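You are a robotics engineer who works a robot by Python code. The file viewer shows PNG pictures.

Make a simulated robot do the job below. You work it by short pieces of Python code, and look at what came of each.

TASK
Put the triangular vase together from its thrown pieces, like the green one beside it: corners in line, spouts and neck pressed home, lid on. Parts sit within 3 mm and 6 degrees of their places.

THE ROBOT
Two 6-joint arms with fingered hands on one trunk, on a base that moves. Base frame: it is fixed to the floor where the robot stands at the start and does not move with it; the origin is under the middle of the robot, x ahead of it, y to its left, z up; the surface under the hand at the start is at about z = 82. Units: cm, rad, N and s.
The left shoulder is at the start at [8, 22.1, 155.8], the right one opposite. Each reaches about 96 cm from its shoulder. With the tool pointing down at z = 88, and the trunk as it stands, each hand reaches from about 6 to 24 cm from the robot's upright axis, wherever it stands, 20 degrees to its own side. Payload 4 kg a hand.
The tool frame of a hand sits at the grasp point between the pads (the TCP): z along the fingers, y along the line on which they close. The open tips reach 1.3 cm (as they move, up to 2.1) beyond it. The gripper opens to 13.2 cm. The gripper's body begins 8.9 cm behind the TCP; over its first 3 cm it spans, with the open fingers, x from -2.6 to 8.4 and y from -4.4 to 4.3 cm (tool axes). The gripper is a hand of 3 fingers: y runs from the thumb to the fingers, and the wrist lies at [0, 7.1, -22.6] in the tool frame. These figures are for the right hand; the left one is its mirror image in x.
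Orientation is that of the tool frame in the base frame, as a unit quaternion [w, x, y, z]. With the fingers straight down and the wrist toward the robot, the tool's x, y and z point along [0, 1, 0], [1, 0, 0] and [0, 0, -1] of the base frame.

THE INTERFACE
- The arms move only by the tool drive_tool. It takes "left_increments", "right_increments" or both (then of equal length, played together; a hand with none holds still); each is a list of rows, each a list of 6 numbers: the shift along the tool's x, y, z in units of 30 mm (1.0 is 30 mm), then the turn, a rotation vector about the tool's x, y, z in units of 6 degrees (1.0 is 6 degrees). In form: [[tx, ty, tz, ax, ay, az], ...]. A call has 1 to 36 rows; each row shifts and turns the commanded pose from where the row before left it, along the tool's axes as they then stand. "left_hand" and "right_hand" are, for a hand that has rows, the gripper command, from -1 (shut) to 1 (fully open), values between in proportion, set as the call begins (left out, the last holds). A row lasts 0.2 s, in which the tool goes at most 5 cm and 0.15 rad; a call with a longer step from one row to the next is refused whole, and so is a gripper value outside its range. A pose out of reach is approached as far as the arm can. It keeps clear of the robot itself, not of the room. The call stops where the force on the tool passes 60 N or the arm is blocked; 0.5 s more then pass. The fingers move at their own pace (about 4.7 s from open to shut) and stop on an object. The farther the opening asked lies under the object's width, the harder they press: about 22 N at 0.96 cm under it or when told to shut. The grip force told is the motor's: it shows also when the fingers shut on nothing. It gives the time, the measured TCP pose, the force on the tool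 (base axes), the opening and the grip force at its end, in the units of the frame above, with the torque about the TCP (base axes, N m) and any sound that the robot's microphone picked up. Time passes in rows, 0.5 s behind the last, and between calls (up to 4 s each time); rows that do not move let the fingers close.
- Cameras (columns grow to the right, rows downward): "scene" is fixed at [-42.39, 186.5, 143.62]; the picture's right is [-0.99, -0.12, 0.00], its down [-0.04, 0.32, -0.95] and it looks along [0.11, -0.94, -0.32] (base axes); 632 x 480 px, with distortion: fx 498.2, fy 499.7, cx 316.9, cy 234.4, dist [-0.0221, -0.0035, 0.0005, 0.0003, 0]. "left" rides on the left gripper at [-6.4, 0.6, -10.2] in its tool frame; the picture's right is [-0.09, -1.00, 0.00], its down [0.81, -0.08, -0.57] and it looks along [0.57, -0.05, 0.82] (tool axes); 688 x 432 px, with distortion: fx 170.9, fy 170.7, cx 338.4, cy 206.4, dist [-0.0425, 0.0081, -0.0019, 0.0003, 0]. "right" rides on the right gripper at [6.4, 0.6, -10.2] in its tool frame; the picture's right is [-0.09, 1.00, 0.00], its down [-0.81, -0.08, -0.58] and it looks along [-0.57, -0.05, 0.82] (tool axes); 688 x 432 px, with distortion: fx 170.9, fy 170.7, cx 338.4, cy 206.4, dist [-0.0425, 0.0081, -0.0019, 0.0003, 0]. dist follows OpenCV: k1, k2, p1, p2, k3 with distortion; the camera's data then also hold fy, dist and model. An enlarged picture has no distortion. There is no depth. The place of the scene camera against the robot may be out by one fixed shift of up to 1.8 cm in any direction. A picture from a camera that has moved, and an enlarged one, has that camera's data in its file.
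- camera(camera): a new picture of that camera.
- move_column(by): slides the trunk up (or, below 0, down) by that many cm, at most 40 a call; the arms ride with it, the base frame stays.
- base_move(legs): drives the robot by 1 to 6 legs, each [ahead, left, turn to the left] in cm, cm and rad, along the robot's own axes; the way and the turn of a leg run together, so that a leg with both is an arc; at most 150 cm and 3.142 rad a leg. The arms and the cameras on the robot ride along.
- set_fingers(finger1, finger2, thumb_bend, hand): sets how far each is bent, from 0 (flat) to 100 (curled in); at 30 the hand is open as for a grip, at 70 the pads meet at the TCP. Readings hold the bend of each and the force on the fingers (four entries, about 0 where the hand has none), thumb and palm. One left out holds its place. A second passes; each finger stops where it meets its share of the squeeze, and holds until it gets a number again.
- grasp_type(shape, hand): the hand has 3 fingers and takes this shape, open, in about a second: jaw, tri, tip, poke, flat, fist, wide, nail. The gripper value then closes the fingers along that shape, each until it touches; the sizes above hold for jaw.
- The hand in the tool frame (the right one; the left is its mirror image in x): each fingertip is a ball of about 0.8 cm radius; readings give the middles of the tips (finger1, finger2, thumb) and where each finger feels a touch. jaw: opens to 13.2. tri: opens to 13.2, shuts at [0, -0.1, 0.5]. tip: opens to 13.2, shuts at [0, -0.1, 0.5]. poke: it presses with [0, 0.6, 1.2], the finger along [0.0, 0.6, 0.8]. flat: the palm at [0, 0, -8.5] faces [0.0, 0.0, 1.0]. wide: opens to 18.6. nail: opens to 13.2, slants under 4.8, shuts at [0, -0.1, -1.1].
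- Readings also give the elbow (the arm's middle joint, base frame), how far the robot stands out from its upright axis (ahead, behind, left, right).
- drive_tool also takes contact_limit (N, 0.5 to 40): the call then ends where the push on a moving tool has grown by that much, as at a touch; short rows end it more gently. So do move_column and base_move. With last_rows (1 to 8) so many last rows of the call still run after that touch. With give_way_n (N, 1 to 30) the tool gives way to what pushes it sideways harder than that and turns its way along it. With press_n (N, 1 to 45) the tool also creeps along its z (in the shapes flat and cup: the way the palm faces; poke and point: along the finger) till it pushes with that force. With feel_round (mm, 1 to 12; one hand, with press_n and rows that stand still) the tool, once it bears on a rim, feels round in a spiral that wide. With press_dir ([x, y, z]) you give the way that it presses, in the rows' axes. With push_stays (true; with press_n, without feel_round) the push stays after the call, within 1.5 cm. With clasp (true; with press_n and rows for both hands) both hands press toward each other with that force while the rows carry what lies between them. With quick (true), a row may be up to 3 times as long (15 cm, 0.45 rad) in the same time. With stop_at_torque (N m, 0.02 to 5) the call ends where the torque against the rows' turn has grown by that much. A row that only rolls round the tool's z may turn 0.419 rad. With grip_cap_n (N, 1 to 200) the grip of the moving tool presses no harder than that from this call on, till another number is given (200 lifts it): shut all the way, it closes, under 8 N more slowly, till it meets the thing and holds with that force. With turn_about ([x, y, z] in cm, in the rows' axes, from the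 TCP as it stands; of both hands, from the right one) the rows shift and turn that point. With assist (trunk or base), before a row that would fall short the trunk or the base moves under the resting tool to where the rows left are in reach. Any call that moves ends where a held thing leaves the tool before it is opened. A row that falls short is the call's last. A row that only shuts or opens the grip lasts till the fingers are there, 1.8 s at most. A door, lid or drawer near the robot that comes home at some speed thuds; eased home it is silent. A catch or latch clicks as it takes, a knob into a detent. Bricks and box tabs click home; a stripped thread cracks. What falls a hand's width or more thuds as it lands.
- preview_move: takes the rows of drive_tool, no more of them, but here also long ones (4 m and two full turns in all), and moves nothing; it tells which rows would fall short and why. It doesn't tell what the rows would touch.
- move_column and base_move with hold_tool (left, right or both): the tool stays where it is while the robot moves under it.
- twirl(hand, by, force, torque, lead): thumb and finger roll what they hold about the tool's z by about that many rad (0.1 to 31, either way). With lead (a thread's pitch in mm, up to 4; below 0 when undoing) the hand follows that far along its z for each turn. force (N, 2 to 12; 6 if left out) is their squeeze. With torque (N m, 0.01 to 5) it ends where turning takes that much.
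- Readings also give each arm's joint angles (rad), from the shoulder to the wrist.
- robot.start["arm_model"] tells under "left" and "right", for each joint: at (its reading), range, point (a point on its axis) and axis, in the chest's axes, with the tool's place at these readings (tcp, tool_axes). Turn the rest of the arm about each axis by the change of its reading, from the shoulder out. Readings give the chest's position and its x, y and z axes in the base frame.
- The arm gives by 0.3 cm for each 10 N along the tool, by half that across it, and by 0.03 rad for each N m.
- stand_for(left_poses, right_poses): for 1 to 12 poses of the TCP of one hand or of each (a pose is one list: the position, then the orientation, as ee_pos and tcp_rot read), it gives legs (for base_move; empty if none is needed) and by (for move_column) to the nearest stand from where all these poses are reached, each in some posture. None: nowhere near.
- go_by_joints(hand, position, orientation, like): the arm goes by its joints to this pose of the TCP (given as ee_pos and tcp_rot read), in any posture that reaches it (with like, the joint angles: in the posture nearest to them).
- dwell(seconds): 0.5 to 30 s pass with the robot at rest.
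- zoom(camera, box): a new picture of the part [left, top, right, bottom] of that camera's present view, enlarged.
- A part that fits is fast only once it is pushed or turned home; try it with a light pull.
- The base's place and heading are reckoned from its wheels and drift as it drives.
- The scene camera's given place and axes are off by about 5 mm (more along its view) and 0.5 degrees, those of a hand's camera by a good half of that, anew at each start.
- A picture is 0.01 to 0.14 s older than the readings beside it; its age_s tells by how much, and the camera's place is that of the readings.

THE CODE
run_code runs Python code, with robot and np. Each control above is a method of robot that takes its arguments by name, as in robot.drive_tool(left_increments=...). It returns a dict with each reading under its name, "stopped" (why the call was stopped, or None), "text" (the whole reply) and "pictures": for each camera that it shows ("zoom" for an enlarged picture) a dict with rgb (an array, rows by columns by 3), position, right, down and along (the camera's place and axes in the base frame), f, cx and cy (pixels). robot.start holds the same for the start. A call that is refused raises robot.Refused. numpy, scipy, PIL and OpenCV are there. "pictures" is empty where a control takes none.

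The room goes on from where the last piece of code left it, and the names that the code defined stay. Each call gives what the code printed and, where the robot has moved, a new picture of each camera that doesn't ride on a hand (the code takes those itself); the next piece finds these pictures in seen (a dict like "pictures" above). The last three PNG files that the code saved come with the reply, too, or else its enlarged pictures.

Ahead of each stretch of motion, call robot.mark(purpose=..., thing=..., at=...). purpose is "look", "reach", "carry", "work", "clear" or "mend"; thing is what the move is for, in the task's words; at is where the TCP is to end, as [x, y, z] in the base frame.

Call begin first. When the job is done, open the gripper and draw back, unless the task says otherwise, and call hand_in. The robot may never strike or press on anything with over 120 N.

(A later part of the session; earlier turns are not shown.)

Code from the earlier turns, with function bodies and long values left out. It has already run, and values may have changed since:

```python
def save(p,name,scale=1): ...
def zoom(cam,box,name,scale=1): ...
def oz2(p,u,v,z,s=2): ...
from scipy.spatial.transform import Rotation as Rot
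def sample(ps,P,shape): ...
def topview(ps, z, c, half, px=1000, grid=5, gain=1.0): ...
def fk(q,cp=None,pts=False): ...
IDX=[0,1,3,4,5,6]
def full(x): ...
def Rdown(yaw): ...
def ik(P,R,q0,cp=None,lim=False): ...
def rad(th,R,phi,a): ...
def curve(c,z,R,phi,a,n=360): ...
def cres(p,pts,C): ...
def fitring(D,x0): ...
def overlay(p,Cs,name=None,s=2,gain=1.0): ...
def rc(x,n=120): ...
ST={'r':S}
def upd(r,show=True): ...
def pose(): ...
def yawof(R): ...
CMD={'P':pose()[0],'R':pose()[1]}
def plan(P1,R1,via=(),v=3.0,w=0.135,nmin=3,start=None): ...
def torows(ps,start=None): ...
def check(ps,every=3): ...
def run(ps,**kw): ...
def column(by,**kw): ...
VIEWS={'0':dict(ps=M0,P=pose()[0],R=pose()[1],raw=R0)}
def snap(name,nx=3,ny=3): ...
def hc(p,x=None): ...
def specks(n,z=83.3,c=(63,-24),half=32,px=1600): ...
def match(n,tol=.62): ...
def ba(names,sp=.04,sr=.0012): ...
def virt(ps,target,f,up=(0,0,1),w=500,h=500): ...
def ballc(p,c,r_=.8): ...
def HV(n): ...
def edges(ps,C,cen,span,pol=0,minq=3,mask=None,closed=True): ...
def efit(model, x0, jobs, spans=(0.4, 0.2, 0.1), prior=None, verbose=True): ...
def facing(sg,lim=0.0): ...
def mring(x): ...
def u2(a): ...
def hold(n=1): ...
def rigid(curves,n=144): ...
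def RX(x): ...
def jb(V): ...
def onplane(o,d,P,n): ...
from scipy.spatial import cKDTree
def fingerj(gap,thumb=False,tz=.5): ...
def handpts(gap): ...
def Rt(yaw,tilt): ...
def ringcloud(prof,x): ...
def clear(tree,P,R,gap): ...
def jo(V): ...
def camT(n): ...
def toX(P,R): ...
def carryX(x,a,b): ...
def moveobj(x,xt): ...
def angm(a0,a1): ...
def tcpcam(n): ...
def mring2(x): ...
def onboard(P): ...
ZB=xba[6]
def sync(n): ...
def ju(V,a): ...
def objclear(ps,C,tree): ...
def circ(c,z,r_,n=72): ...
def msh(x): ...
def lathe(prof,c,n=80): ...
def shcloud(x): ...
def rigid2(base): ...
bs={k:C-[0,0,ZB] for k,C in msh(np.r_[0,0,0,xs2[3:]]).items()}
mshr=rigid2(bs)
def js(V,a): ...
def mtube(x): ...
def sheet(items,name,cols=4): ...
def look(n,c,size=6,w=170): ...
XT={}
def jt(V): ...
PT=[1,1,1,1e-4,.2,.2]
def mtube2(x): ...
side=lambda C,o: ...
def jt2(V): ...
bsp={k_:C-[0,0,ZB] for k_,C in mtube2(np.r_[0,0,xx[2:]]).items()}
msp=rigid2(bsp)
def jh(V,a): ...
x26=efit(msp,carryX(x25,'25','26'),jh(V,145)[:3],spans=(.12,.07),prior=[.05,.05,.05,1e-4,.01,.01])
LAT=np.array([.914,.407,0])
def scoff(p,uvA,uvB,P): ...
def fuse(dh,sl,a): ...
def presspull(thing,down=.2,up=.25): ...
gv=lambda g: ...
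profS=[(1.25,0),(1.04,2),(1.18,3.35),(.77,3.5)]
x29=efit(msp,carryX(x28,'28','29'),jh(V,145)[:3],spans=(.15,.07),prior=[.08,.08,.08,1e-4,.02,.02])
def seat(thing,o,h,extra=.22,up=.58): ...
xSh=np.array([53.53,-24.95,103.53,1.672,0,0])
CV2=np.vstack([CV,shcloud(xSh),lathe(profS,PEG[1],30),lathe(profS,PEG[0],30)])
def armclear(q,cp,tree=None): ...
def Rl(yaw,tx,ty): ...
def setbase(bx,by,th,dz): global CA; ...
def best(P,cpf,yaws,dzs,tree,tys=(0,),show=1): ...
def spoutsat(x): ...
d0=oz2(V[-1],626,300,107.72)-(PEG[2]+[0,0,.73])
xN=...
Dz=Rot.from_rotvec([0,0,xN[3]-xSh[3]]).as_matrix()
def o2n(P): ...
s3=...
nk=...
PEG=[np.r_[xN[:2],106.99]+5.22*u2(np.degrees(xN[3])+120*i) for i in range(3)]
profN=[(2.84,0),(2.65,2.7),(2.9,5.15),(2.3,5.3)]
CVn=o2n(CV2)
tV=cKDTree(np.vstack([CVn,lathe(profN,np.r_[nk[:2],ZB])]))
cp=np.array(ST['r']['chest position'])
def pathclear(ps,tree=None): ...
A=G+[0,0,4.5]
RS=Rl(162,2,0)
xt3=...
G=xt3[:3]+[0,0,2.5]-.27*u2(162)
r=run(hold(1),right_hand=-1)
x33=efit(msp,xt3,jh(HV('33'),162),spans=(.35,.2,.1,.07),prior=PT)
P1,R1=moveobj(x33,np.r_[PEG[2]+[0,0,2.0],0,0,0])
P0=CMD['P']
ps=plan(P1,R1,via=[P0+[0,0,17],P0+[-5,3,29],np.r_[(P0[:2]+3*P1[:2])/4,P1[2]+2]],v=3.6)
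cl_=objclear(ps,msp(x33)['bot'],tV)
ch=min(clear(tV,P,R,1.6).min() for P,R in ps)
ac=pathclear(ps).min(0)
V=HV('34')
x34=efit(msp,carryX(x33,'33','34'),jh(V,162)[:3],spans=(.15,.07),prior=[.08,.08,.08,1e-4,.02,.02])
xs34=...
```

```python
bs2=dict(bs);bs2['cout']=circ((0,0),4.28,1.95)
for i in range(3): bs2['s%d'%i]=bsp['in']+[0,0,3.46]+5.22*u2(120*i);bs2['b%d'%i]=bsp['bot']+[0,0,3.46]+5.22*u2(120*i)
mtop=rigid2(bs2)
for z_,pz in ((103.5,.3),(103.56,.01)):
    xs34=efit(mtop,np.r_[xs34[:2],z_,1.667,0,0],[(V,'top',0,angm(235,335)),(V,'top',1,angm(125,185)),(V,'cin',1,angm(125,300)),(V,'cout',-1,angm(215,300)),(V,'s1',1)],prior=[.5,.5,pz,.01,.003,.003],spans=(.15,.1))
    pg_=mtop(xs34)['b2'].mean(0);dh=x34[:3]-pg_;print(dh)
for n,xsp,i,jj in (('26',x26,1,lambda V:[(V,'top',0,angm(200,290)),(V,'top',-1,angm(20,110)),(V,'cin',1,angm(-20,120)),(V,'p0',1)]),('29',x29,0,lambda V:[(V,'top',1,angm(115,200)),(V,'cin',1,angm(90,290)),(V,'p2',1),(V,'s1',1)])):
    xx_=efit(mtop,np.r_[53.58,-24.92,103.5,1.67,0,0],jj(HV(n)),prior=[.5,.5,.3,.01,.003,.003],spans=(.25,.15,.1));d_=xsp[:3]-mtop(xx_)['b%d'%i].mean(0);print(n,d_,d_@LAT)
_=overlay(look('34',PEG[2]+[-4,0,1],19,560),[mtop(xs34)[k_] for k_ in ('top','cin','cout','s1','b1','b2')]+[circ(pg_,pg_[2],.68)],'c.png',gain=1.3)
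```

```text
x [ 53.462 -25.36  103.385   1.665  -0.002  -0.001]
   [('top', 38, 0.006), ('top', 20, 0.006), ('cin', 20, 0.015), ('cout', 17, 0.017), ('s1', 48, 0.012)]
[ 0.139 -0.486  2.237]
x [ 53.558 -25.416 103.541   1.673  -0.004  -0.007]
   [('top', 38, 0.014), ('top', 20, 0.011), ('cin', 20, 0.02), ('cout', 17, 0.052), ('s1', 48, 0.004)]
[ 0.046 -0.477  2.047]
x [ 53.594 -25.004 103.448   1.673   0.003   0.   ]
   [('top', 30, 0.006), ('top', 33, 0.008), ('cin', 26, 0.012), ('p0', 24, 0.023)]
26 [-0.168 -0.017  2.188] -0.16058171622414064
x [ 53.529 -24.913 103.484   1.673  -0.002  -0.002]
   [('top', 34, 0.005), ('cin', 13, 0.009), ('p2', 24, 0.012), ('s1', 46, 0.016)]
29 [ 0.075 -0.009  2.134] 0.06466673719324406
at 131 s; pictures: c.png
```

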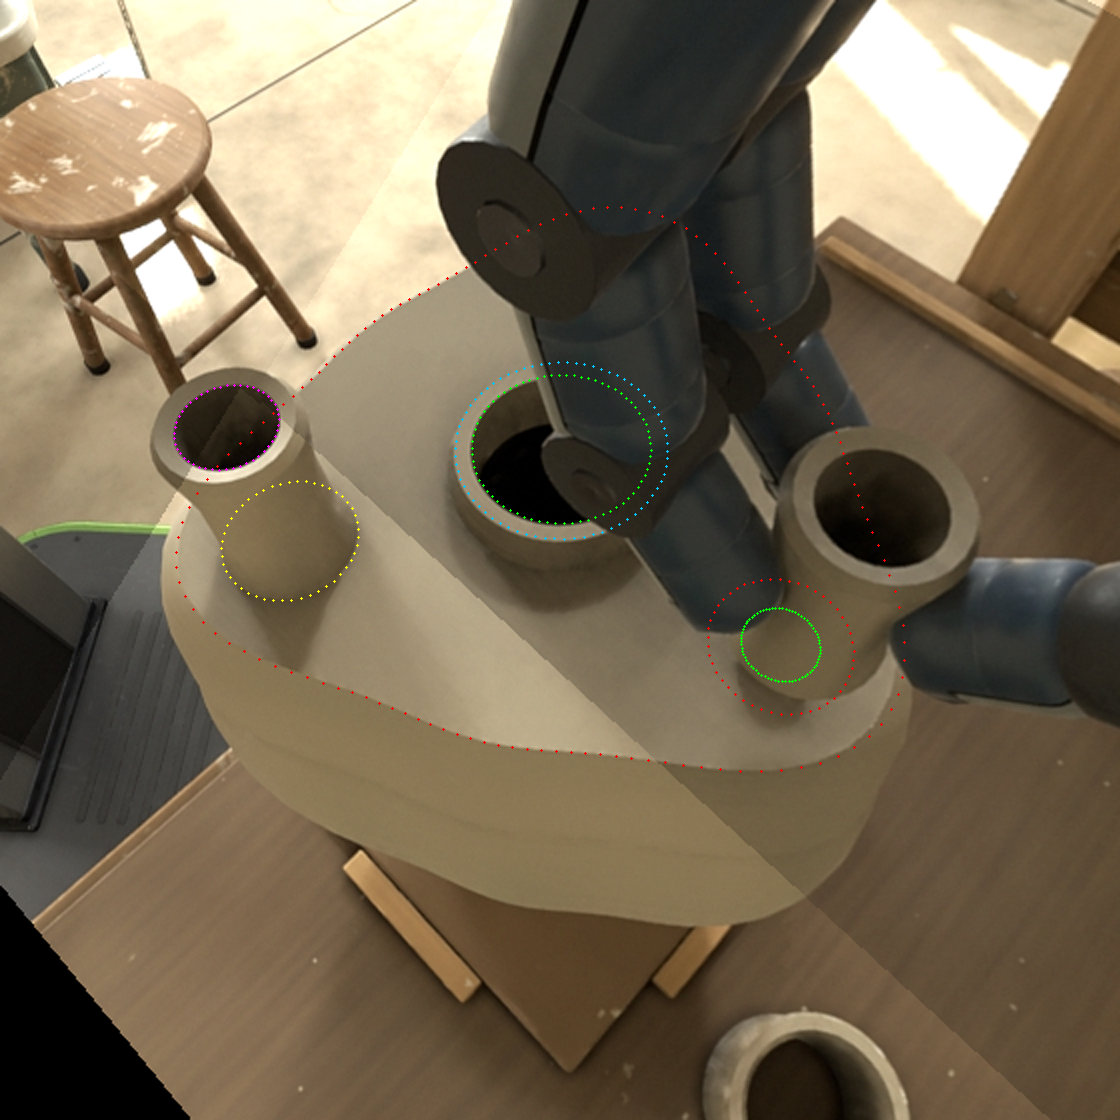

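```python
P1=CMD['P']+[-.12,.41,-.85]
run(plan(P1,CMD['R'],via=[P1+[0,0,.5]],v=.6));snap('35');V=HV('35')
x35=efit(msp,carryX(x34,'34','35'),jh(V,162)[:3],spans=(.15,.07),prior=[.05,.05,.05,1e-4,.01,.01])
xs35=efit(mtop,np.r_[53.5,-25.38,103.46,1.667,0,0],[(V,'top',0,angm(235,335)),(V,'top',1,angm(135,185)),(V,'cin',1,angm(135,290)),(V,'s1',1)],prior=[.5,.5,.15,.01,.003,.003],spans=(.25,.15,.1))
dh=x35[:3]-mtop(xs35)['b2'].mean(0)+.07*u2(72)-[0,0,.14];print(dh)
assert np.linalg.norm(dh[:2])<.25
r=seat('third spout',dh[:2],dh[2]+.05)
```

```text
t 132.4 stop None P [ 58.56 -27.64 110.55] yaw 161.94 z [-0.079  0.031 -0.996] F [0.4, 0.0, -0.4] T [0.02, 0.0, 0.02] gap 1.57 grip 22.2 ff [9.3, 11.9, 0.0, 0.1, 19.2, 0.1] q [-0.068, 0.216, 0.0, 2.004, -0.368, -1.703, -2.613] chest 151.9
   > right_touch: [[0.63, 1.08, 0.51], [-0.9, 0.95, 0.42], [0.06, -0.78, 0.32]]
   > right joints allow a turn about the tool's z of: [0.698, -0.349]
x [ 58.223 -27.585 108.324  -0.      0.012   0.014]
   [('in', 48, 0.004), ('tout', 2, 0.009), ('out', 6, 0.011)]
x [ 53.471 -25.397 103.476   1.664  -0.003  -0.004]
   [('top', 31, 0.004), ('top', 19, 0.007), ('cin', 20, 0.005), ('s1', 48, 0.011)]
[0.042 0.045 1.224]
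t 134.4 stop None P [ 58.61 -27.69 109.06] yaw 161.94 z [-0.078  0.03  -0.996] F [-1.1, -0.6, 5.0] T [-0.02, 0.01, -0.01] gap 1.58 grip 21.6 ff [10.4, 12.5, 0.0, 0.1, 19.8, 0.0] q [-0.068, 0.199, 0.0, 1.983, -0.367, -1.665, -2.599] chest 151.96
   > right_touch: [[0.72, 1.04, 0.37], [-0.9, 0.96, 0.43], [0.07, -0.79, 0.34]]
   > right joints allow a turn about the tool's z of: [0.698, -0.349]
   > heard: snap
press [-0.63, -0.29, 5.18]
t 135.8 stop None P [ 58.56 -27.74 109.42] yaw 161.93 z [-0.077  0.028 -0.997] F [-0.6, -0.7, -3.4] T [-0.04, -0.07, 0.02] gap 1.57 grip 22.1 ff [10.0, 12.3, 0.0, 0.0, 18.5, 0.0] q [-0.07, 0.201, 0.0, 1.99, -0.368, -1.674, -2.602] chest 151.92
   > right_touch: [[0.72, 1.04, 0.46], [-0.97, 0.99, 0.39], [0.05, -0.8, 0.38]]
   > right joints allow a turn about the tool's z of: [0.698, -0.349]
pull [-1.07, 0.3, -2.87]
at 136 s; pictures: scene, 504_zoom.png, 505_zoom.png, 506_zoom.png
```

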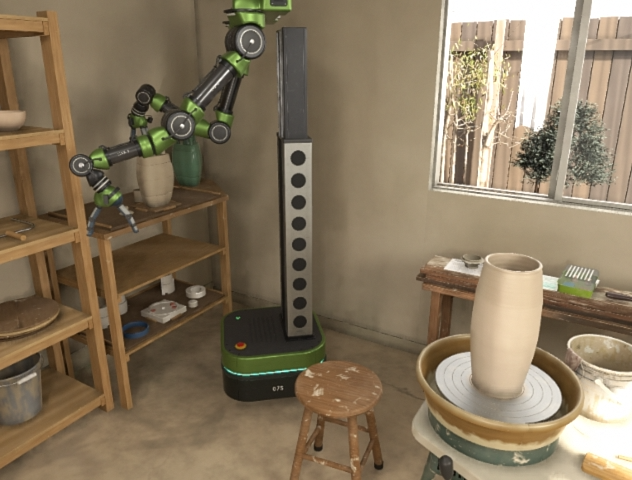

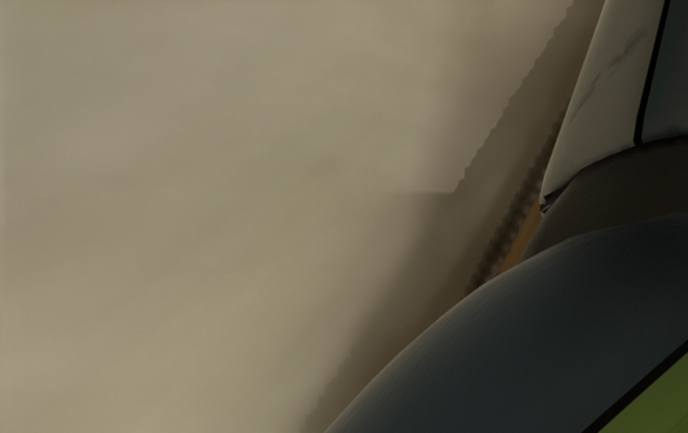

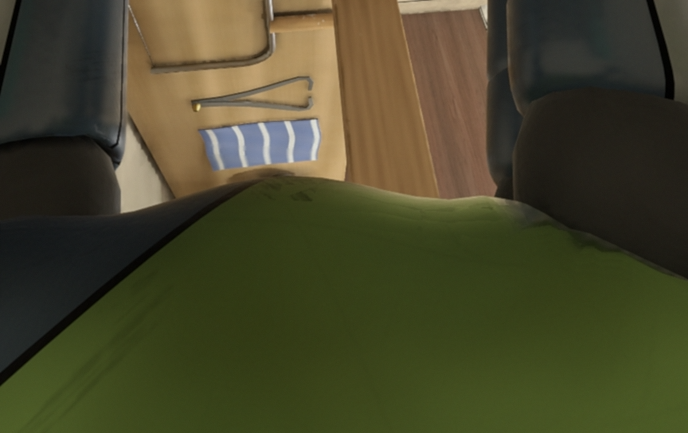

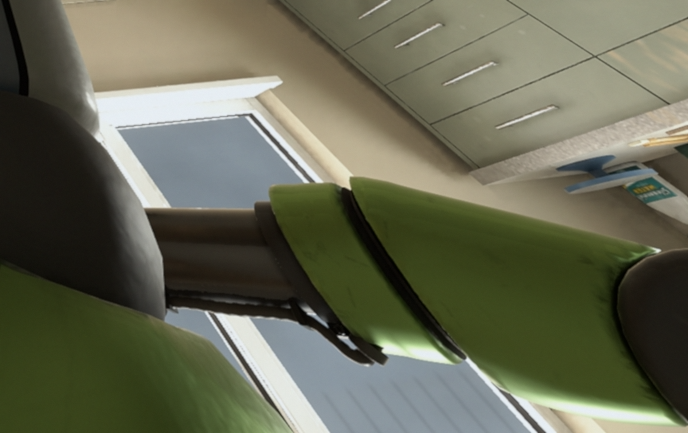

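```python
robot.mark(purpose='clear',thing='third spout',at=(CMD['P']+[0,0,4]).tolist())
run([(CMD['P']-[0,0,.36],CMD['R'])])
run(hold(1),right_hand=gv(4.2));snap('36');save(VIEWS['36']['raw'],'a.png',1.5)
xN=np.array([53.5,-25.44,103.5,1.666,0,0]);PEG=[np.r_[xN[:2],106.96]+5.22*u2(np.degrees(xN[3])+120*i) for i in range(3)];COL=np.r_[xN[:2],106.96]
CVn=np.vstack([o2n(CV2),lathe(profS,PEG[2],30)]);tV=cKDTree(CVn);cp=np.array(ST['r']['chest position'])
NK=np.array([65.2,-34.3,ZB])
for yw in (160,168,175):
    for tx,ty in ((0,12),(0,18),(0,24),(-6,18),(6,18)):
        q,e=ik(NK+[0,0,4.7],Rl(yw,tx,ty),[.2,.15,0,1.4,0,-.8,-2.8],cp);print(yw,tx,ty,q[IDX].round(2),armclear(q,cp))
for ty in (12,18,24):
  for yw in (120,126,132,138,156,172,180):
    R=Rl(yw,0,ty);Pp=COL+[0,0,4.25]-R@[0,.1,.45];q,e=ik(Pp+[0,0,5],R,[-.2,.15,0,2.2,-.4,-1.7,-2.5],cp)
    print(ty,yw,clear(tV,Pp,R,5.2).min(1),clear(tV,Pp,R,7).min(1),q[IDX].round(2))
```

```text
t 136.8 stop None P [ 58.57 -27.63 109.36] yaw 161.94 z [-0.078  0.03  -0.996] F [1.5, 0.2, 1.1] T [0.01, -0.03, 0.02] gap 1.54 grip 22.1 ff [9.1, 11.0, 0.1, 0.0, 19.0, 0.0] q [-0.068, 0.197, 0.0, 1.986, -0.368, -1.669, -2.601] chest 151.92
   > right_touch: [[0.75, 1.08, 0.38], [-0.93, 0.86, 0.39], [0.04, -0.82, 0.31]]
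   > right joints allow a turn about the tool's z of: [0.698, -0.349]
t 138.2 stop None P [ 58.58 -27.62 109.29] yaw 161.94 z [-0.079  0.031 -0.996] F [-0.5, -0.1, 0.3] T [0.03, 0.0, -0.03] gap 4.17 grip 0.1 ff [0.0, 0.0, 0.0, 0.0, 0.0, 0.2] q [-0.066, 0.195, 0.0, 1.986, -0.367, -1.667, -2.601] chest 151.92
   > right joints allow a turn about the tool's z of: [0.698, -0.349]
160 0 12 [ 0.18  0.13  1.4  -0.19 -0.83 -2.53] [ 9.2  2.8 20.1  1.   1.8  8.2]
160 0 18 [ 0.23  0.11  1.41 -0.05 -0.76 -2.59] [10.4  4.3 21.   2.4  3.4  8.9]
160 0 24 [ 0.28  0.09  1.41  0.1  -0.7  -2.67] [11.6  6.  21.7  4.   4.6  9.7]
160 -6 18 [ 0.25  0.16  1.35  0.04 -0.86 -2.67] [ 9.5  5.5 19.3  4.   4.5  9.6]
160 6 18 [ 0.2   0.05  1.45 -0.18 -0.67 -2.47] [11.5  2.9 22.6  0.9  2.   8.3]
168 0 12 [ 0.21  0.14  1.39 -0.04 -0.8  -2.75] [ 9.4  3.8 20.   2.   2.7  8.9]
168 0 18 [ 0.26  0.12  1.39  0.11 -0.76 -2.83] [10.5  5.4 20.5  3.7  4.   9.7]
168 0 24 [ 0.31  0.11  1.38  0.28 -0.73 -2.93] [11.5  7.2 21.   5.4  5.2 10.5]
168 -6 18 [ 0.28  0.19  1.33  0.17 -0.87 -2.88] [ 9.4  6.3 18.8  5.   5.  10.3]
168 6 18 [ 0.24  0.07  1.43  0.04 -0.65 -2.76] [11.6  4.4 22.2  2.4  3.1  9.1]
175 0 12 [ 0.23  0.15  1.38  0.09 -0.8  -2.95] [ 9.4  4.6 19.7  2.9  3.2  9.4]
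175 0 18 [ 0.28  0.14  1.36  0.25 -0.79 -3.04] [10.4  6.3 20.   4.7  4.5 10.3]
175 0 24 [ 0.33  0.14  1.34  0.42 -0.77 -3.13] [11.3  8.1 20.2  6.6  5.5 11.1]
175 -6 18 [ 0.29  0.21  1.3   0.27 -0.89 -3.06] [ 9.4  6.9 18.3  5.8  5.3 10.8]
175 6 18 [ 0.27  0.08  1.41  0.22 -0.67 -3.01] [11.6  5.6 21.8  3.7  3.7  9.8]
12 120 [1.74  0.411 1.329] [1.492 0.183 1.252] [-0.26  0.19  2.21 -0.81 -2.05 -1.99]
12 126 [2.097 0.489 1.013] [1.932 0.314 0.848] [-0.24  0.18  2.23 -0.75 -2.   -2.06]
12 132 [2.457 0.638 0.734] [2.371 0.519 0.488] [-0.23  0.16  2.25 -0.69 -1.95 -2.13]
12 138 [2.596 0.84  0.511] [2.794 0.821 0.21 ] [-0.21  0.15  2.27 -0.62 -1.9  -2.2 ]
12 156 [1.526 1.733 0.221] [ 1.797  2.005 -0.067] [-0.14  0.13  2.3  -0.39 -1.79 -2.43]
12 172 [0.637 2.649 0.475] [0.635 2.999 0.174] [-0.07  0.12  2.31 -0.17 -1.72 -2.65]
12 180 [0.296 2.537 0.772] [0.12  2.45  0.537] [-0.03  0.13  2.3  -0.05 -1.71 -2.77]
18 120 [1.68  0.526 1.332] [1.426 0.307 1.255] [-0.26  0.13  2.28 -0.78 -1.98 -1.91]
18 126 [2.039 0.603 1.015] [1.87  0.438 0.85 ] [-0.24  0.11  2.3  -0.71 -1.92 -1.98]
18 132 [2.4   0.747 0.735] [2.311 0.635 0.489] [-0.21  0.1   2.31 -0.64 -1.87 -2.05]
18 138 [2.553 0.942 0.513] [2.738 0.923 0.211] [-0.18  0.09  2.33 -0.56 -1.82 -2.13]
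18 156 [1.531 1.811 0.22 ] [ 1.804  2.077 -0.068] [-0.09  0.07  2.35 -0.3  -1.71 -2.38]
18 172 [0.62  2.711 0.473] [0.628 3.009 0.172] [-0.    0.09  2.33 -0.05 -1.67 -2.62]
18 180 [0.261 2.538 0.769] [0.085 2.467 0.534] [ 0.03  0.1   2.32  0.07 -1.66 -2.74]
24 120 [1.613 0.643 1.334] [1.354 0.432 1.257] [-0.26  0.06  2.33 -0.75 -1.89 -1.82]
24 126 [1.973 0.72  1.017] [1.801 0.564 0.852] [-0.23  0.04  2.35 -0.67 -1.83 -1.9 ]
24 132 [2.334 0.864 0.737] [2.245 0.756 0.49 ] [-0.19  0.03  2.37 -0.59 -1.78 -1.98]
24 138 [2.444 1.052 0.514] [2.674 1.035 0.211] [-0.16  0.02  2.38 -0.5  -1.73 -2.06]
24 156 [1.536 1.902 0.219] [ 1.829  2.161 -0.07 ] [-0.04  0.02  2.38 -0.21 -1.63 -2.34]
24 172 [0.588 2.785 0.47 ] [0.634 3.011 0.17 ] [ 0.06  0.05  2.35  0.06 -1.6  -2.59]
24 180 [0.212 2.518 0.766] [0.079 2.471 0.531] [ 0.1   0.07  2.32  0.19 -1.61 -2.71]
at 138 s; pictures: scene, a.png
```

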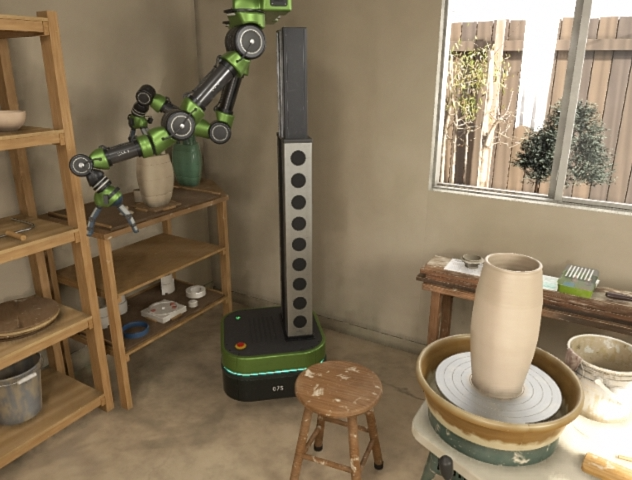

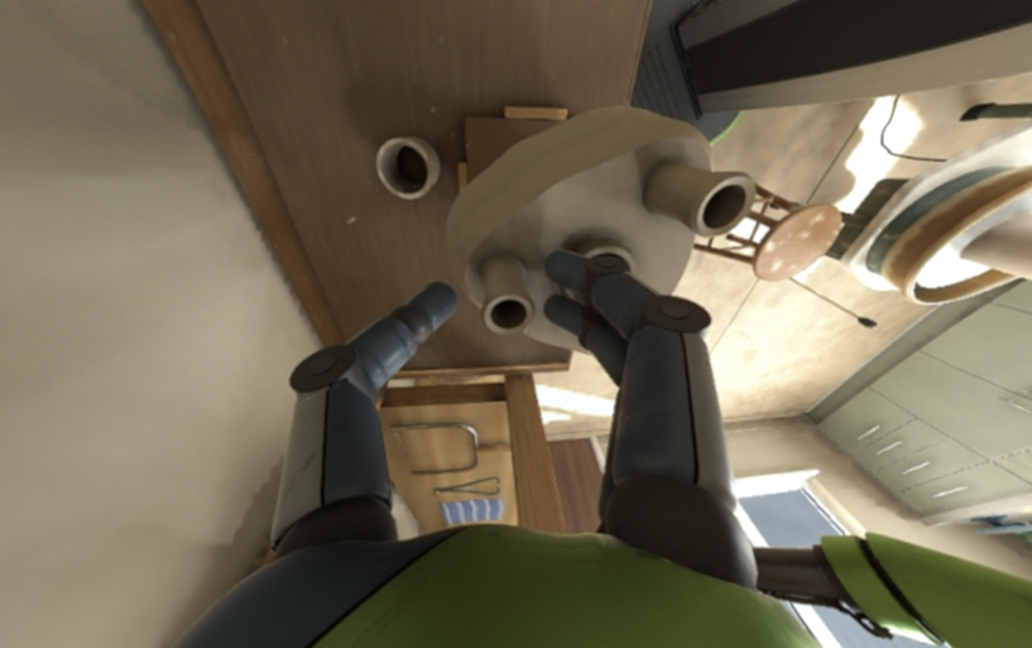

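```python
sync('36');RN=Rl(167,-3,18);G=NK+[0,0,4.2]-RN@[0,.15,.42];A=G+[0.3,-1.0,4.5];P0=CMD['P']
ps=plan(A,RN,via=[P0+[0,0,7],P0+[2,-3,8],np.r_[A[:2]+[1,-3],112],np.r_[A[:2]+[.5,-2],101]],v=3.2)
tVN=cKDTree(np.vstack([CVn,lathe(profN,NK)]))
cl_=[round(float(min(clear(tVN,P,R,min(8,4.2+.9*(i+1))).min(),clear(tVN,P,R,4.2).min())),1) for i,(P,R) in enumerate(ps)];ac=pathclear(ps+[(G,RN)]);print(cl_,ac.min(0));check(ps,4)
assert min(cl_)>.5 and ac.min()>3.3
print(robot.preview_move(right_increments=torows(ps+plan(G,RN,start=ps[-1])))['text'])
robot.mark(purpose='reach',thing='neck',at=G.tolist())
r=run(ps,right_hand=gv(8));snap('37');V=HV('37')
def mnk(x): return {'in':circ(x[:2],x[2],x[3],64),'out':circ(x[:2],x[2]-.15,x[4],64),'bot':circ(x[:2],ZB,x[5],64)}
xn=efit(mnk,np.r_[NK[:2],88.62,2.3,2.88,2.8],[(V,'in',1),(V,'out',-1,facing(-1,-.1)),(V,'bot',-1,facing(1,0))],spans=(.35,.2,.1),prior=[1,1,.05,.1,.1,.1])
save(VIEWS['37']['raw'],'a.png',2);_=overlay(look('37',NK+[0,0,3],12,450),list(mnk(xn).values()),'b.png',gain=1.2)
_=zoom('scene',[100,140,180,200],'c.png',2)
```

```text
sync [ 0.058 -0.214  0.143]
[0.9, 1.0, 2.1, 2.8, 2.2, 2.5, 3.0, 3.3, 3.3, 3.0, 2.5, 2.1, 2.0, 1.9] [ 9.9  5.9 15.3  4.4  4.6  8.8]
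0 [ 58.5 -27.6 109.7] 162 [-0.07  0.21  1.97 -0.37 -1.67 -2.6 ] 0.0 OK
4 [ 62.4 -32.8 113. ] 164 [ 0.12  0.28  1.99 -0.19 -1.66 -2.72] 0.0 OK
8 [ 65.6 -36.6 102.6] 166 [ 0.27  0.2   1.75  0.   -1.28 -2.79] 0.0 OK
12 [ 65.7 -35.6  92.9] 168 [ 0.29  0.15  1.51  0.13 -0.96 -2.84] 0.0 OK
13 [ 65.6 -35.5  92.4] 168 [ 0.29  0.15  1.49  0.13 -0.95 -2.85] 0.0 OK
every row is in reach
right fingertips at the last pose, as now bent (base frame): [[62.3, -34.7, 87.0], [62.9, -32.6, 87.9], [68.3, -34.9, 87.3]]
t 141.6 stop None P [ 65.69 -35.46  92.28] yaw 168.07 z [ 0.015  0.319 -0.948] F [1.0, -0.3, -0.4] T [0.0, -0.01, 0.01] gap 7.92 grip 0.1 ff [0.0, 0.0, 0.1, 0.0, 0.0, 0.0] q [0.302, 0.14, 0.0, 1.511, 0.147, -0.953, -2.861] chest 151.9
   > right joints allow a turn about the tool's z of: [2.094, 0.0]
x [ 65.139 -34.399  88.692   2.377   2.899   2.873]
   [('in', 62, 0.009), ('out', 40, 0.023), ('bot', 22, 0.009)]
at 142 s; pictures: scene, a.png, b.png, c.png
```

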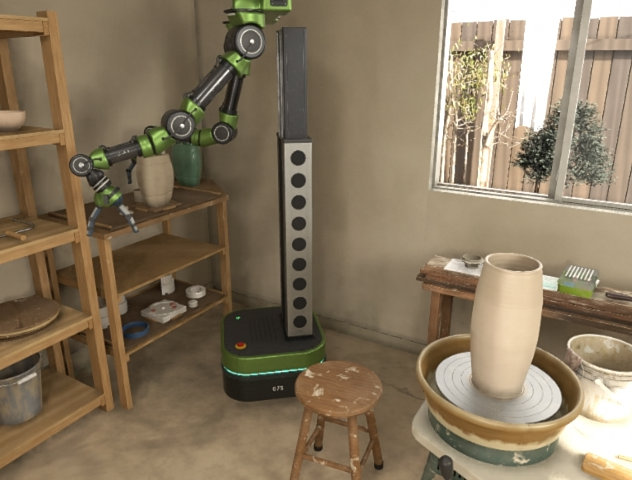

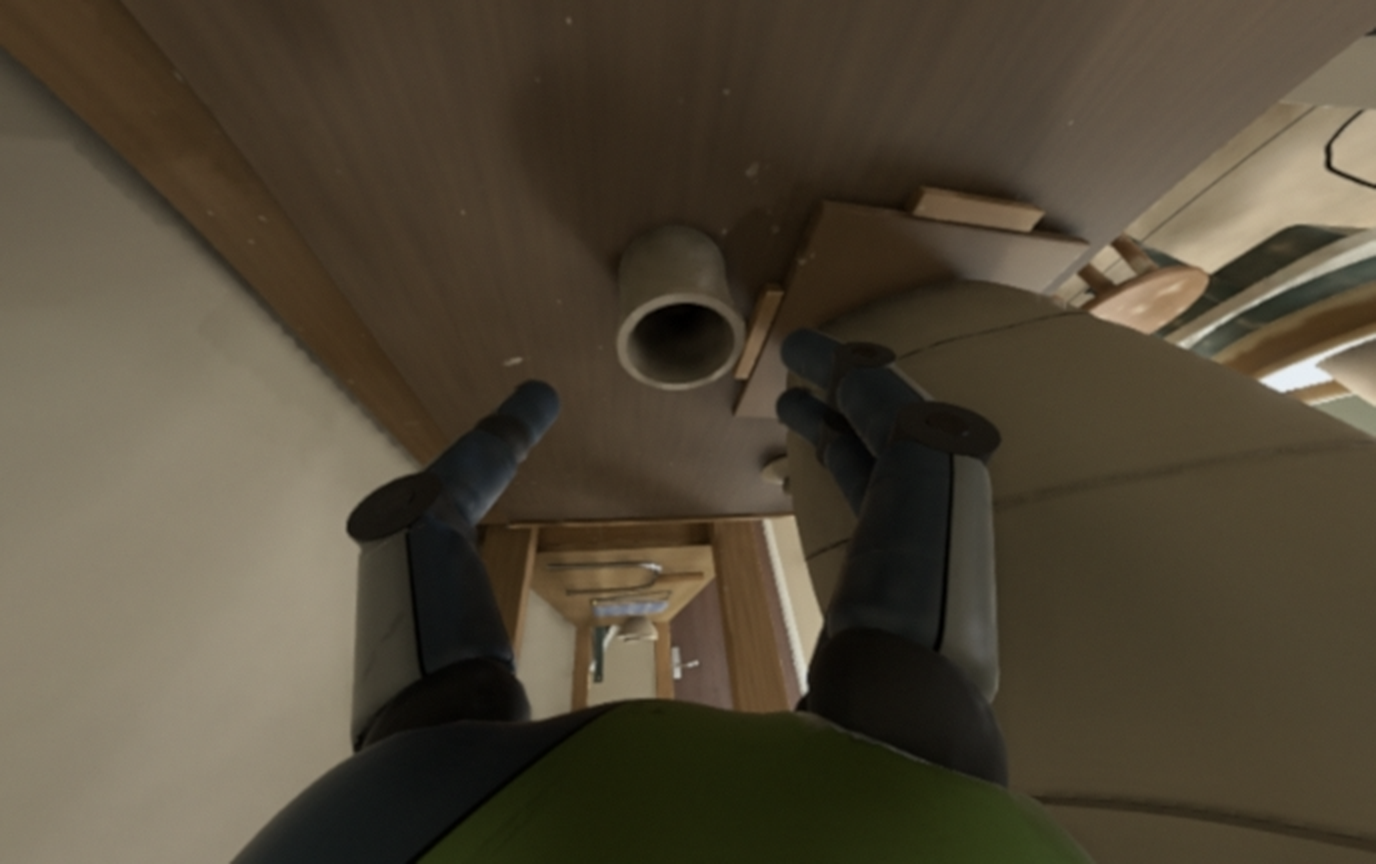

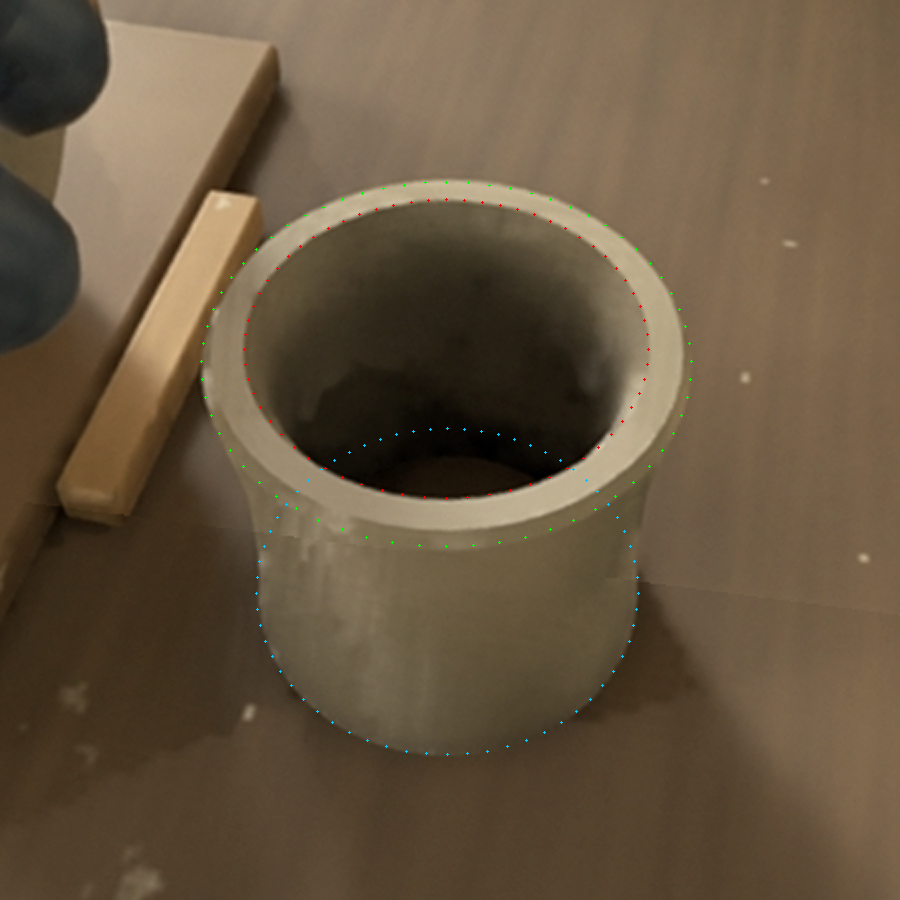

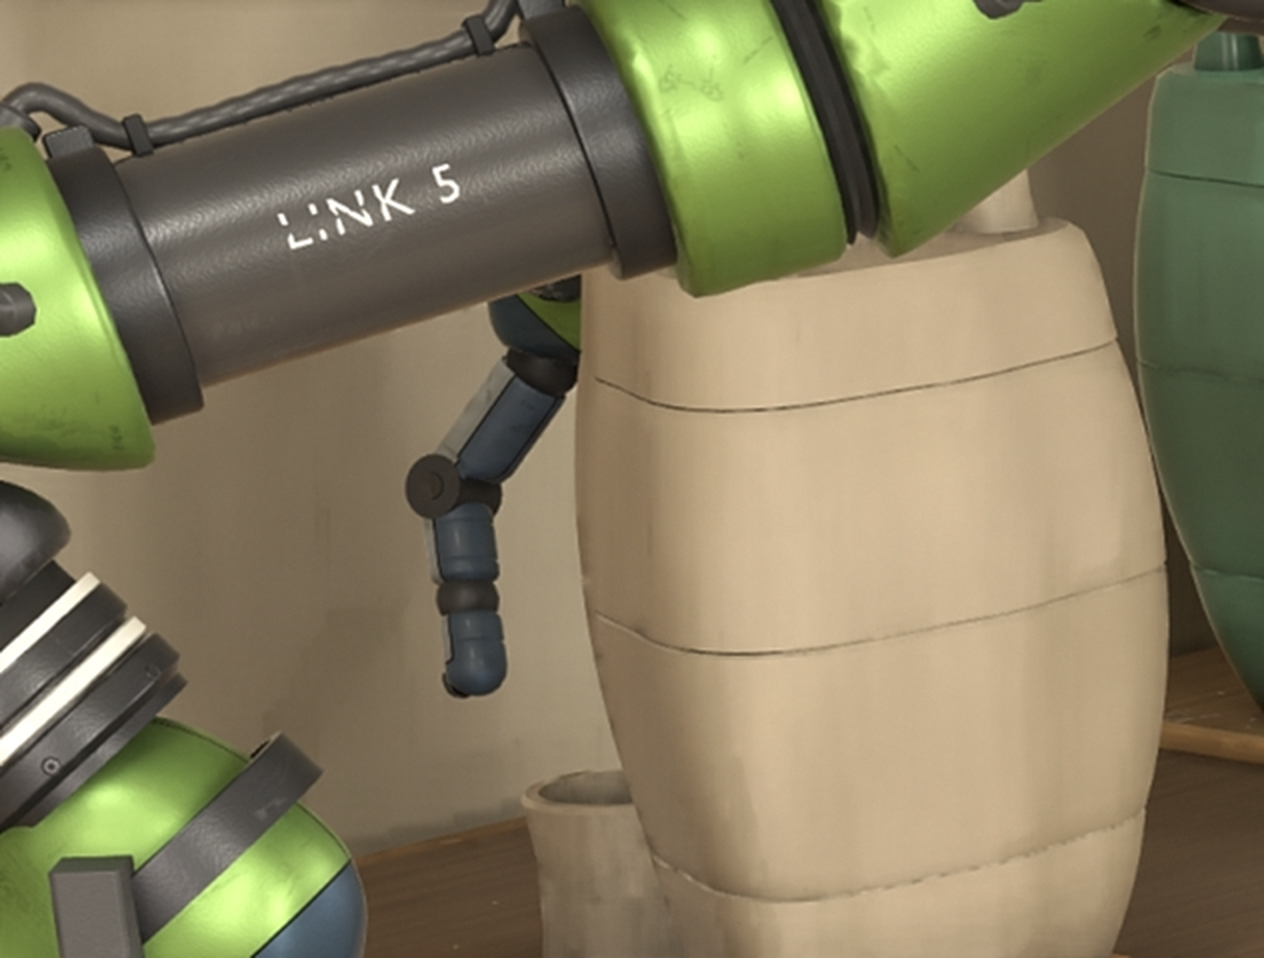

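```python
sync('37');NK=np.r_[xn[:2],ZB];G=NK+[0,0,4.25]-RN@[0,.15,.42]
ps=plan(G,RN,via=[G+[0,-.3,3]],v=1.4);print(min(clear(tV,P,R,8).min() for P,R in ps))
r=run(ps,contact_limit=5);assert r['stopped'] is None
r=run(hold(1),right_hand=gv(3.6));snap('38')
bnk={k_:C-[0,0,ZB] for k_,C in mnk(np.r_[0,0,xn[2:]]).items()};mneck=rigid2(bnk)
def jn(V,a): return [(V,'in',1),(V,'out',-1,angm(a-150,a-40)),(V,'bot',-1,angm(a+35,a+160))]
x38=efit(mneck,np.r_[NK,0,0,0],jn(HV('38'),167),spans=(.5,.3,.15,.08),prior=PT)
_=overlay(look('38',NK+[0,0,3],13,450),list(mneck(x38).values()),'b.png',gain=1.3)
```

```text
sync [-0.036 -0.096 -0.154]
1.5834823537038591
t 144.1 stop None P [ 65.34 -34.53  87.95] yaw 168.07 z [ 0.015  0.319 -0.948] F [-0.7, -0.4, 0.1] T [-0.01, 0.01, 0.01] gap 7.92 grip 0.0 ff [0.0, 0.0, 0.1, 0.0, 0.0, 0.0] q [0.279, 0.141, 0.0, 1.382, 0.143, -0.824, -2.855] chest 151.9
   > right joints allow a turn about the tool's z of: [5.934, 0.0]
t 146.1 stop None P [ 65.28 -34.43  88.12] yaw 168.07 z [ 0.015  0.319 -0.948] F [0.6, 0.2, -0.1] T [-0.02, 0.02, 0.01] gap 4.87 grip 22.3 ff [10.0, 11.3, 0.0, 0.0, 20.8, 0.1] q [0.278, 0.141, 0.0, 1.382, 0.141, -0.824, -2.852] chest 151.9
   > right_touch: [[0.99, 2.76, 0.49], [-1.09, 2.74, 0.52], [-0.15, -2.58, 0.36]]
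   > right joints allow a turn about the tool's z of: [5.934, 0.0]
x [ 65.198 -34.249  83.495  -0.      0.008  -0.015]
   [('in', 57, 0.007), ('out', 19, 0.056), ('bot', 21, 0.006)]
at 146 s; pictures: scene, b.png
```

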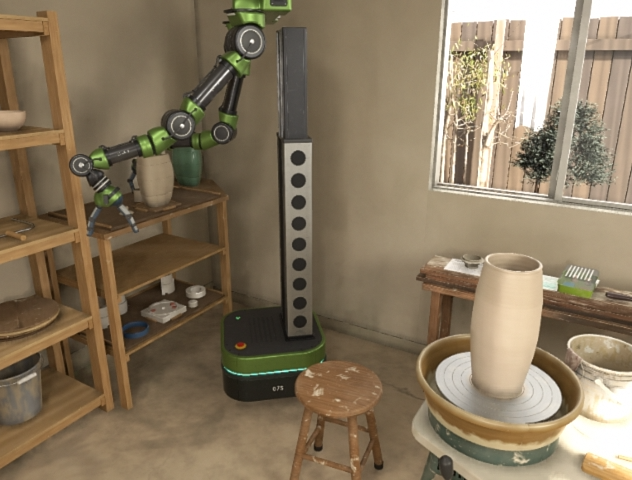

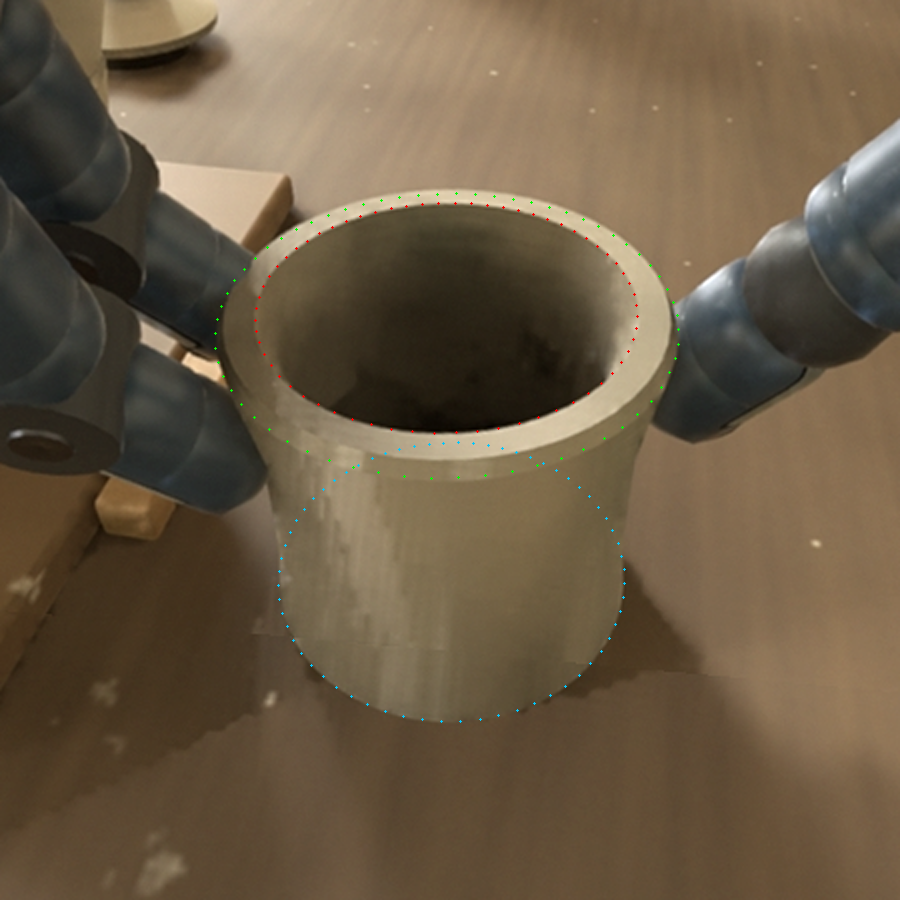

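```python
sync('38')
P1,R1=moveobj(x38,np.r_[COL+[0,0,2.0],np.radians(-37),0,0]);P0=CMD['P']
ps=plan(P1,R1,via=[P0+[1,-2,14],P0+[3,-5,30],np.r_[P1[:2]+[3,-6],122],P1+[0,0,7],P1+[0,0,4]],v=3.2)
C=np.vstack([mneck(x38)['bot'],mneck(x38)['out']])
cl_=objclear(ps,C,tV);ch=[round(float(clear(tV,P,R,5).min()),1) for P,R in ps];ac=pathclear(ps).min(0);print(cl_.round(1),ch,ac);check(ps,3)
print(robot.preview_move(right_increments=torows(ps))['text'])
dense=plan(P1,R1,via=[P0+[1,-2,14],P0+[3,-5,30],np.r_[P1[:2]+[3,-6],122],P1+[0,0,7],P1+[0,0,4]],v=.5);print(objclear(dense,C,tV).round(1))
```

```text
sync [0.019 0.08  0.016]
[4.1 3.9 3.8 3.9 4.3 4.3 4.4 4.5 4.3 3.8 3.  2.6 3.6 3.9 2.8 1.3 1.2 1.3] [2.1, 2.0, 1.9, 2.1, 2.5, 3.0, 3.4, 3.8, 3.9, 4.1, 4.8, 6.1, 7.2, 7.3, 5.9, 3.8, 2.5, 2.0] [10.   6.1 17.5  4.6  4.8  9.4]
0 [ 65.3 -34.6  88.5] 168 [ 0.27  0.15  1.38  0.12 -0.83 -2.83] 0.0 OK
3 [ 65.8 -35.5  95.4] 162 [ 0.28  0.14  1.6   0.03 -1.03 -2.69] 0.0 OK
6 [ 65.5 -36.1 104.3] 154 [ 0.26  0.16  1.83 -0.07 -1.3  -2.55] 0.0 OK
9 [ 63.1 -35.  112.9] 147 [ 0.21  0.2   2.06 -0.18 -1.58 -2.43] 0.0 OK
12 [ 57.9 -30.7 118.5] 140 [ 0.04  0.2   2.27 -0.37 -1.84 -2.28] 0.0 OK
15 [ 53.6 -25.8 115.4] 133 [-0.17  0.09  2.3  -0.56 -1.87 -2.05] 0.0 OK
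17 [ 53.5 -25.7 113.5] 131 [-0.18  0.06  2.26 -0.57 -1.83 -1.99] 0.0 OK
every row is in reach
right fingertips at the last pose, as now bent (base frame): [[50.7, -24.0, 113.0], [52.4, -22.5, 113.7], [55.6, -28.1, 113.1]]
[4.1 4.1 4.1 4.  4.  3.9 3.9 3.9 3.9 3.8 3.8 3.8 3.8 3.8 3.9 3.9 3.9 4.  4.  4.1 4.2 4.3 4.3 4.4 4.4 4.3 4.3 4.3 4.3 4.4 4.4 4.4 4.4 4.4 4.4 4.4 4.4 4.5 4.5
 4.5 4.5 4.5 4.4 4.4 4.3 4.3 4.2 4.1 4.1 4.  3.9 3.8 3.8 3.8 3.9 3.7 3.4 3.1 2.8 2.6 2.5 2.4 2.4 2.5 2.6 2.8 2.9 3.1 3.3 3.5 3.6 3.8 3.9 3.9 4.  4.  3.9 3.8
 3.7 3.5 3.3 3.  2.7 2.4 2.  1.7 1.4 1.2 1.2 1.2 1.3 1.3 1.3]
at 146 s; pictures: scene
```

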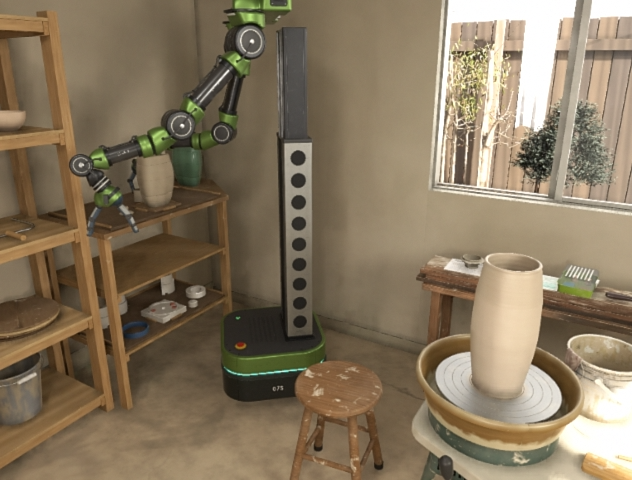

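```python
ps=plan(P1,R1,via=[P0+[1,-2,14],P0+[3,-5,30],np.r_[P1[:2]+[3,-6],121.5],P1+[0,0,6.5],P1+[0,0,4]],v=2.5)
robot.mark(purpose='carry',thing='neck',at=(P1-[0,0,2]).tolist())
r=run(ps);snap('39');V=HV('39')
x39=efit(mneck,carryX(x38,'38','39'),[(V,'in',1),(V,'bot',0,angm(165,290))],spans=(.15,.08),prior=[.1,.1,.1,1e-4,.02,.02]);print(carryX(x38,'38','39'))
_=overlay(look('39',COL+[0,0,2],20,560),list(mneck(x39).values())+[mtop(xN)[k_] for k_ in ('top','s0','s1','s2','b1','b2','b0')],'c.png',gain=1.3)
```

```text
t 151.1 stop None P [ 53.65 -25.67 113.4 ] yaw 131.03 z [ 0.183  0.251 -0.951] F [-0.5, -0.8, -0.7] T [0.03, 0.01, 0.01] gap 4.85 grip 22.2 ff [9.8, 11.6, 0.0, 0.0, 20.8, 0.0] q [-0.164, 0.056, 0.0, 2.279, -0.553, -1.834, -1.997] chest 151.9
   > right_touch: [[1.03, 2.72, 0.51], [-1.17, 2.82, 0.42], [-0.11, -2.57, 0.36]]
   > right joints allow a turn about the tool's z of: [0.175, -1.047]
x [ 53.491 -25.369 109.048  -0.641   0.008   0.012]
   [('in', 48, 0.003), ('bot', 21, 0.006)]
[ 53.489 -25.361 109.06   -0.641   0.003   0.006]
at 151 s; pictures: scene, c.png
```

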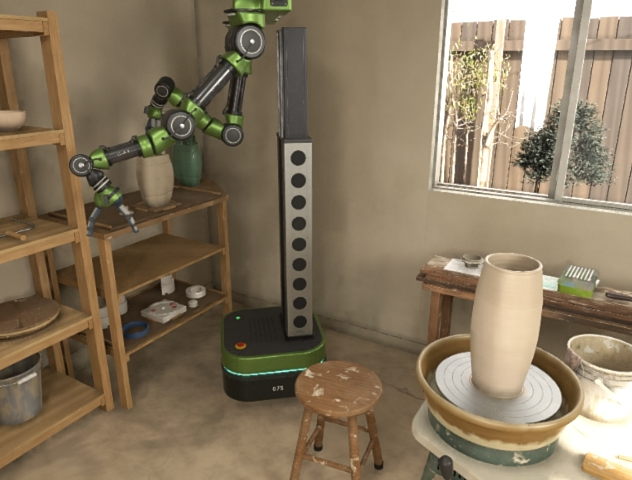

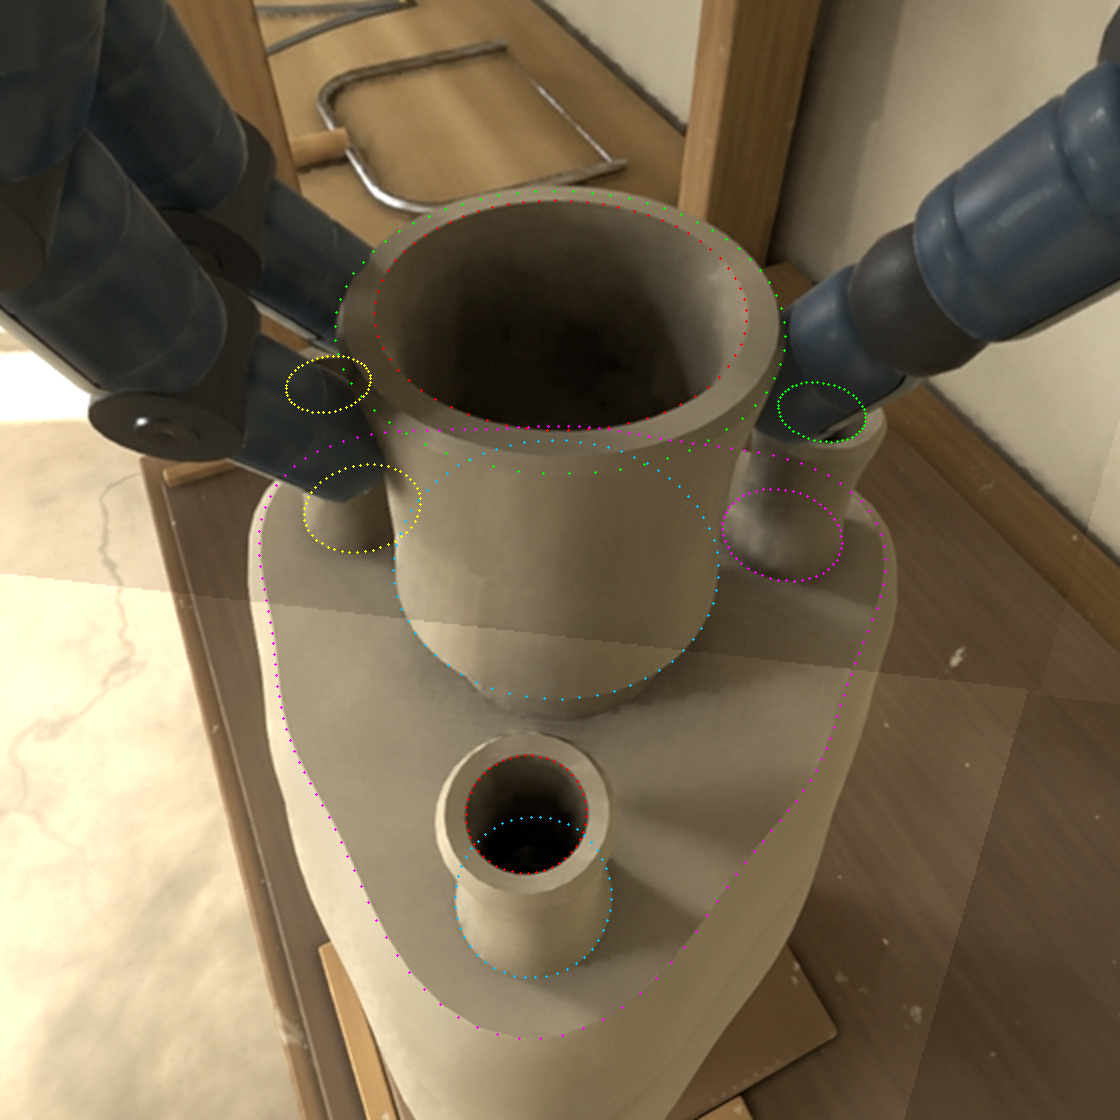

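```python
xs39=efit(mtop,xN,[(V,'top',0,angm(105,330)),(V,'s1',1)],prior=[.5,.5,.2,.01,.003,.003],spans=(.15,.1))
dh=x39[:3]-(xs39[:3]+RX(xs39)@[0,0,3.46]);print(dh)
assert np.linalg.norm(dh[:2])<.3
r=seat('neck',dh[:2],dh[2],extra=.25)
snap('40');_=overlay(look('40',COL+[0,0,2],22,500),[],'c.png',gain=1.3)
```

```text
x [ 53.528 -25.425 103.417   1.666  -0.001   0.   ]
   [('top', 73, 0.004), ('s1', 39, 0.014)]
[-0.038  0.051  2.17 ]
t 153.5 stop None P [ 53.51 -25.91 111.5 ] yaw 131.15 z [ 0.189  0.251 -0.949] F [-0.9, 0.8, 7.4] T [-0.03, -0.06, -0.01] gap 4.85 grip 21.8 ff [10.5, 12.8, 0.2, 0.0, 20.9, 0.1] q [-0.161, 0.016, 0.0, 2.25, -0.545, -1.77, -1.962] chest 151.99
   > right_touch: [[0.92, 2.67, 0.52], [-1.11, 2.78, 0.41], [-0.07, -2.66, 0.44]]
   > right joints allow a turn about the tool's z of: [0.349, -1.047]
   > heard: snap
press [-0.88, 1.38, 6.7]
t 154.8 stop None P [ 53.67 -25.77 111.59] yaw 131.01 z [ 0.184  0.249 -0.951] F [0.1, 0.2, -3.8] T [-0.05, -0.02, 0.01] gap 4.84 grip 21.9 ff [9.8, 11.9, 0.0, 0.0, 20.6, 0.0] q [-0.159, 0.021, 0.0, 2.251, -0.545, -1.78, -1.969] chest 151.99
   > right_touch: [[0.98, 2.74, 0.48], [-1.11, 2.71, 0.42], [-0.15, -2.6, 0.34]]
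   > right joints allow a turn about the tool's z of: [0.349, -1.047]
pull [-1.18, 0.53, -2.89]
at 155 s; pictures: scene, c.png
```

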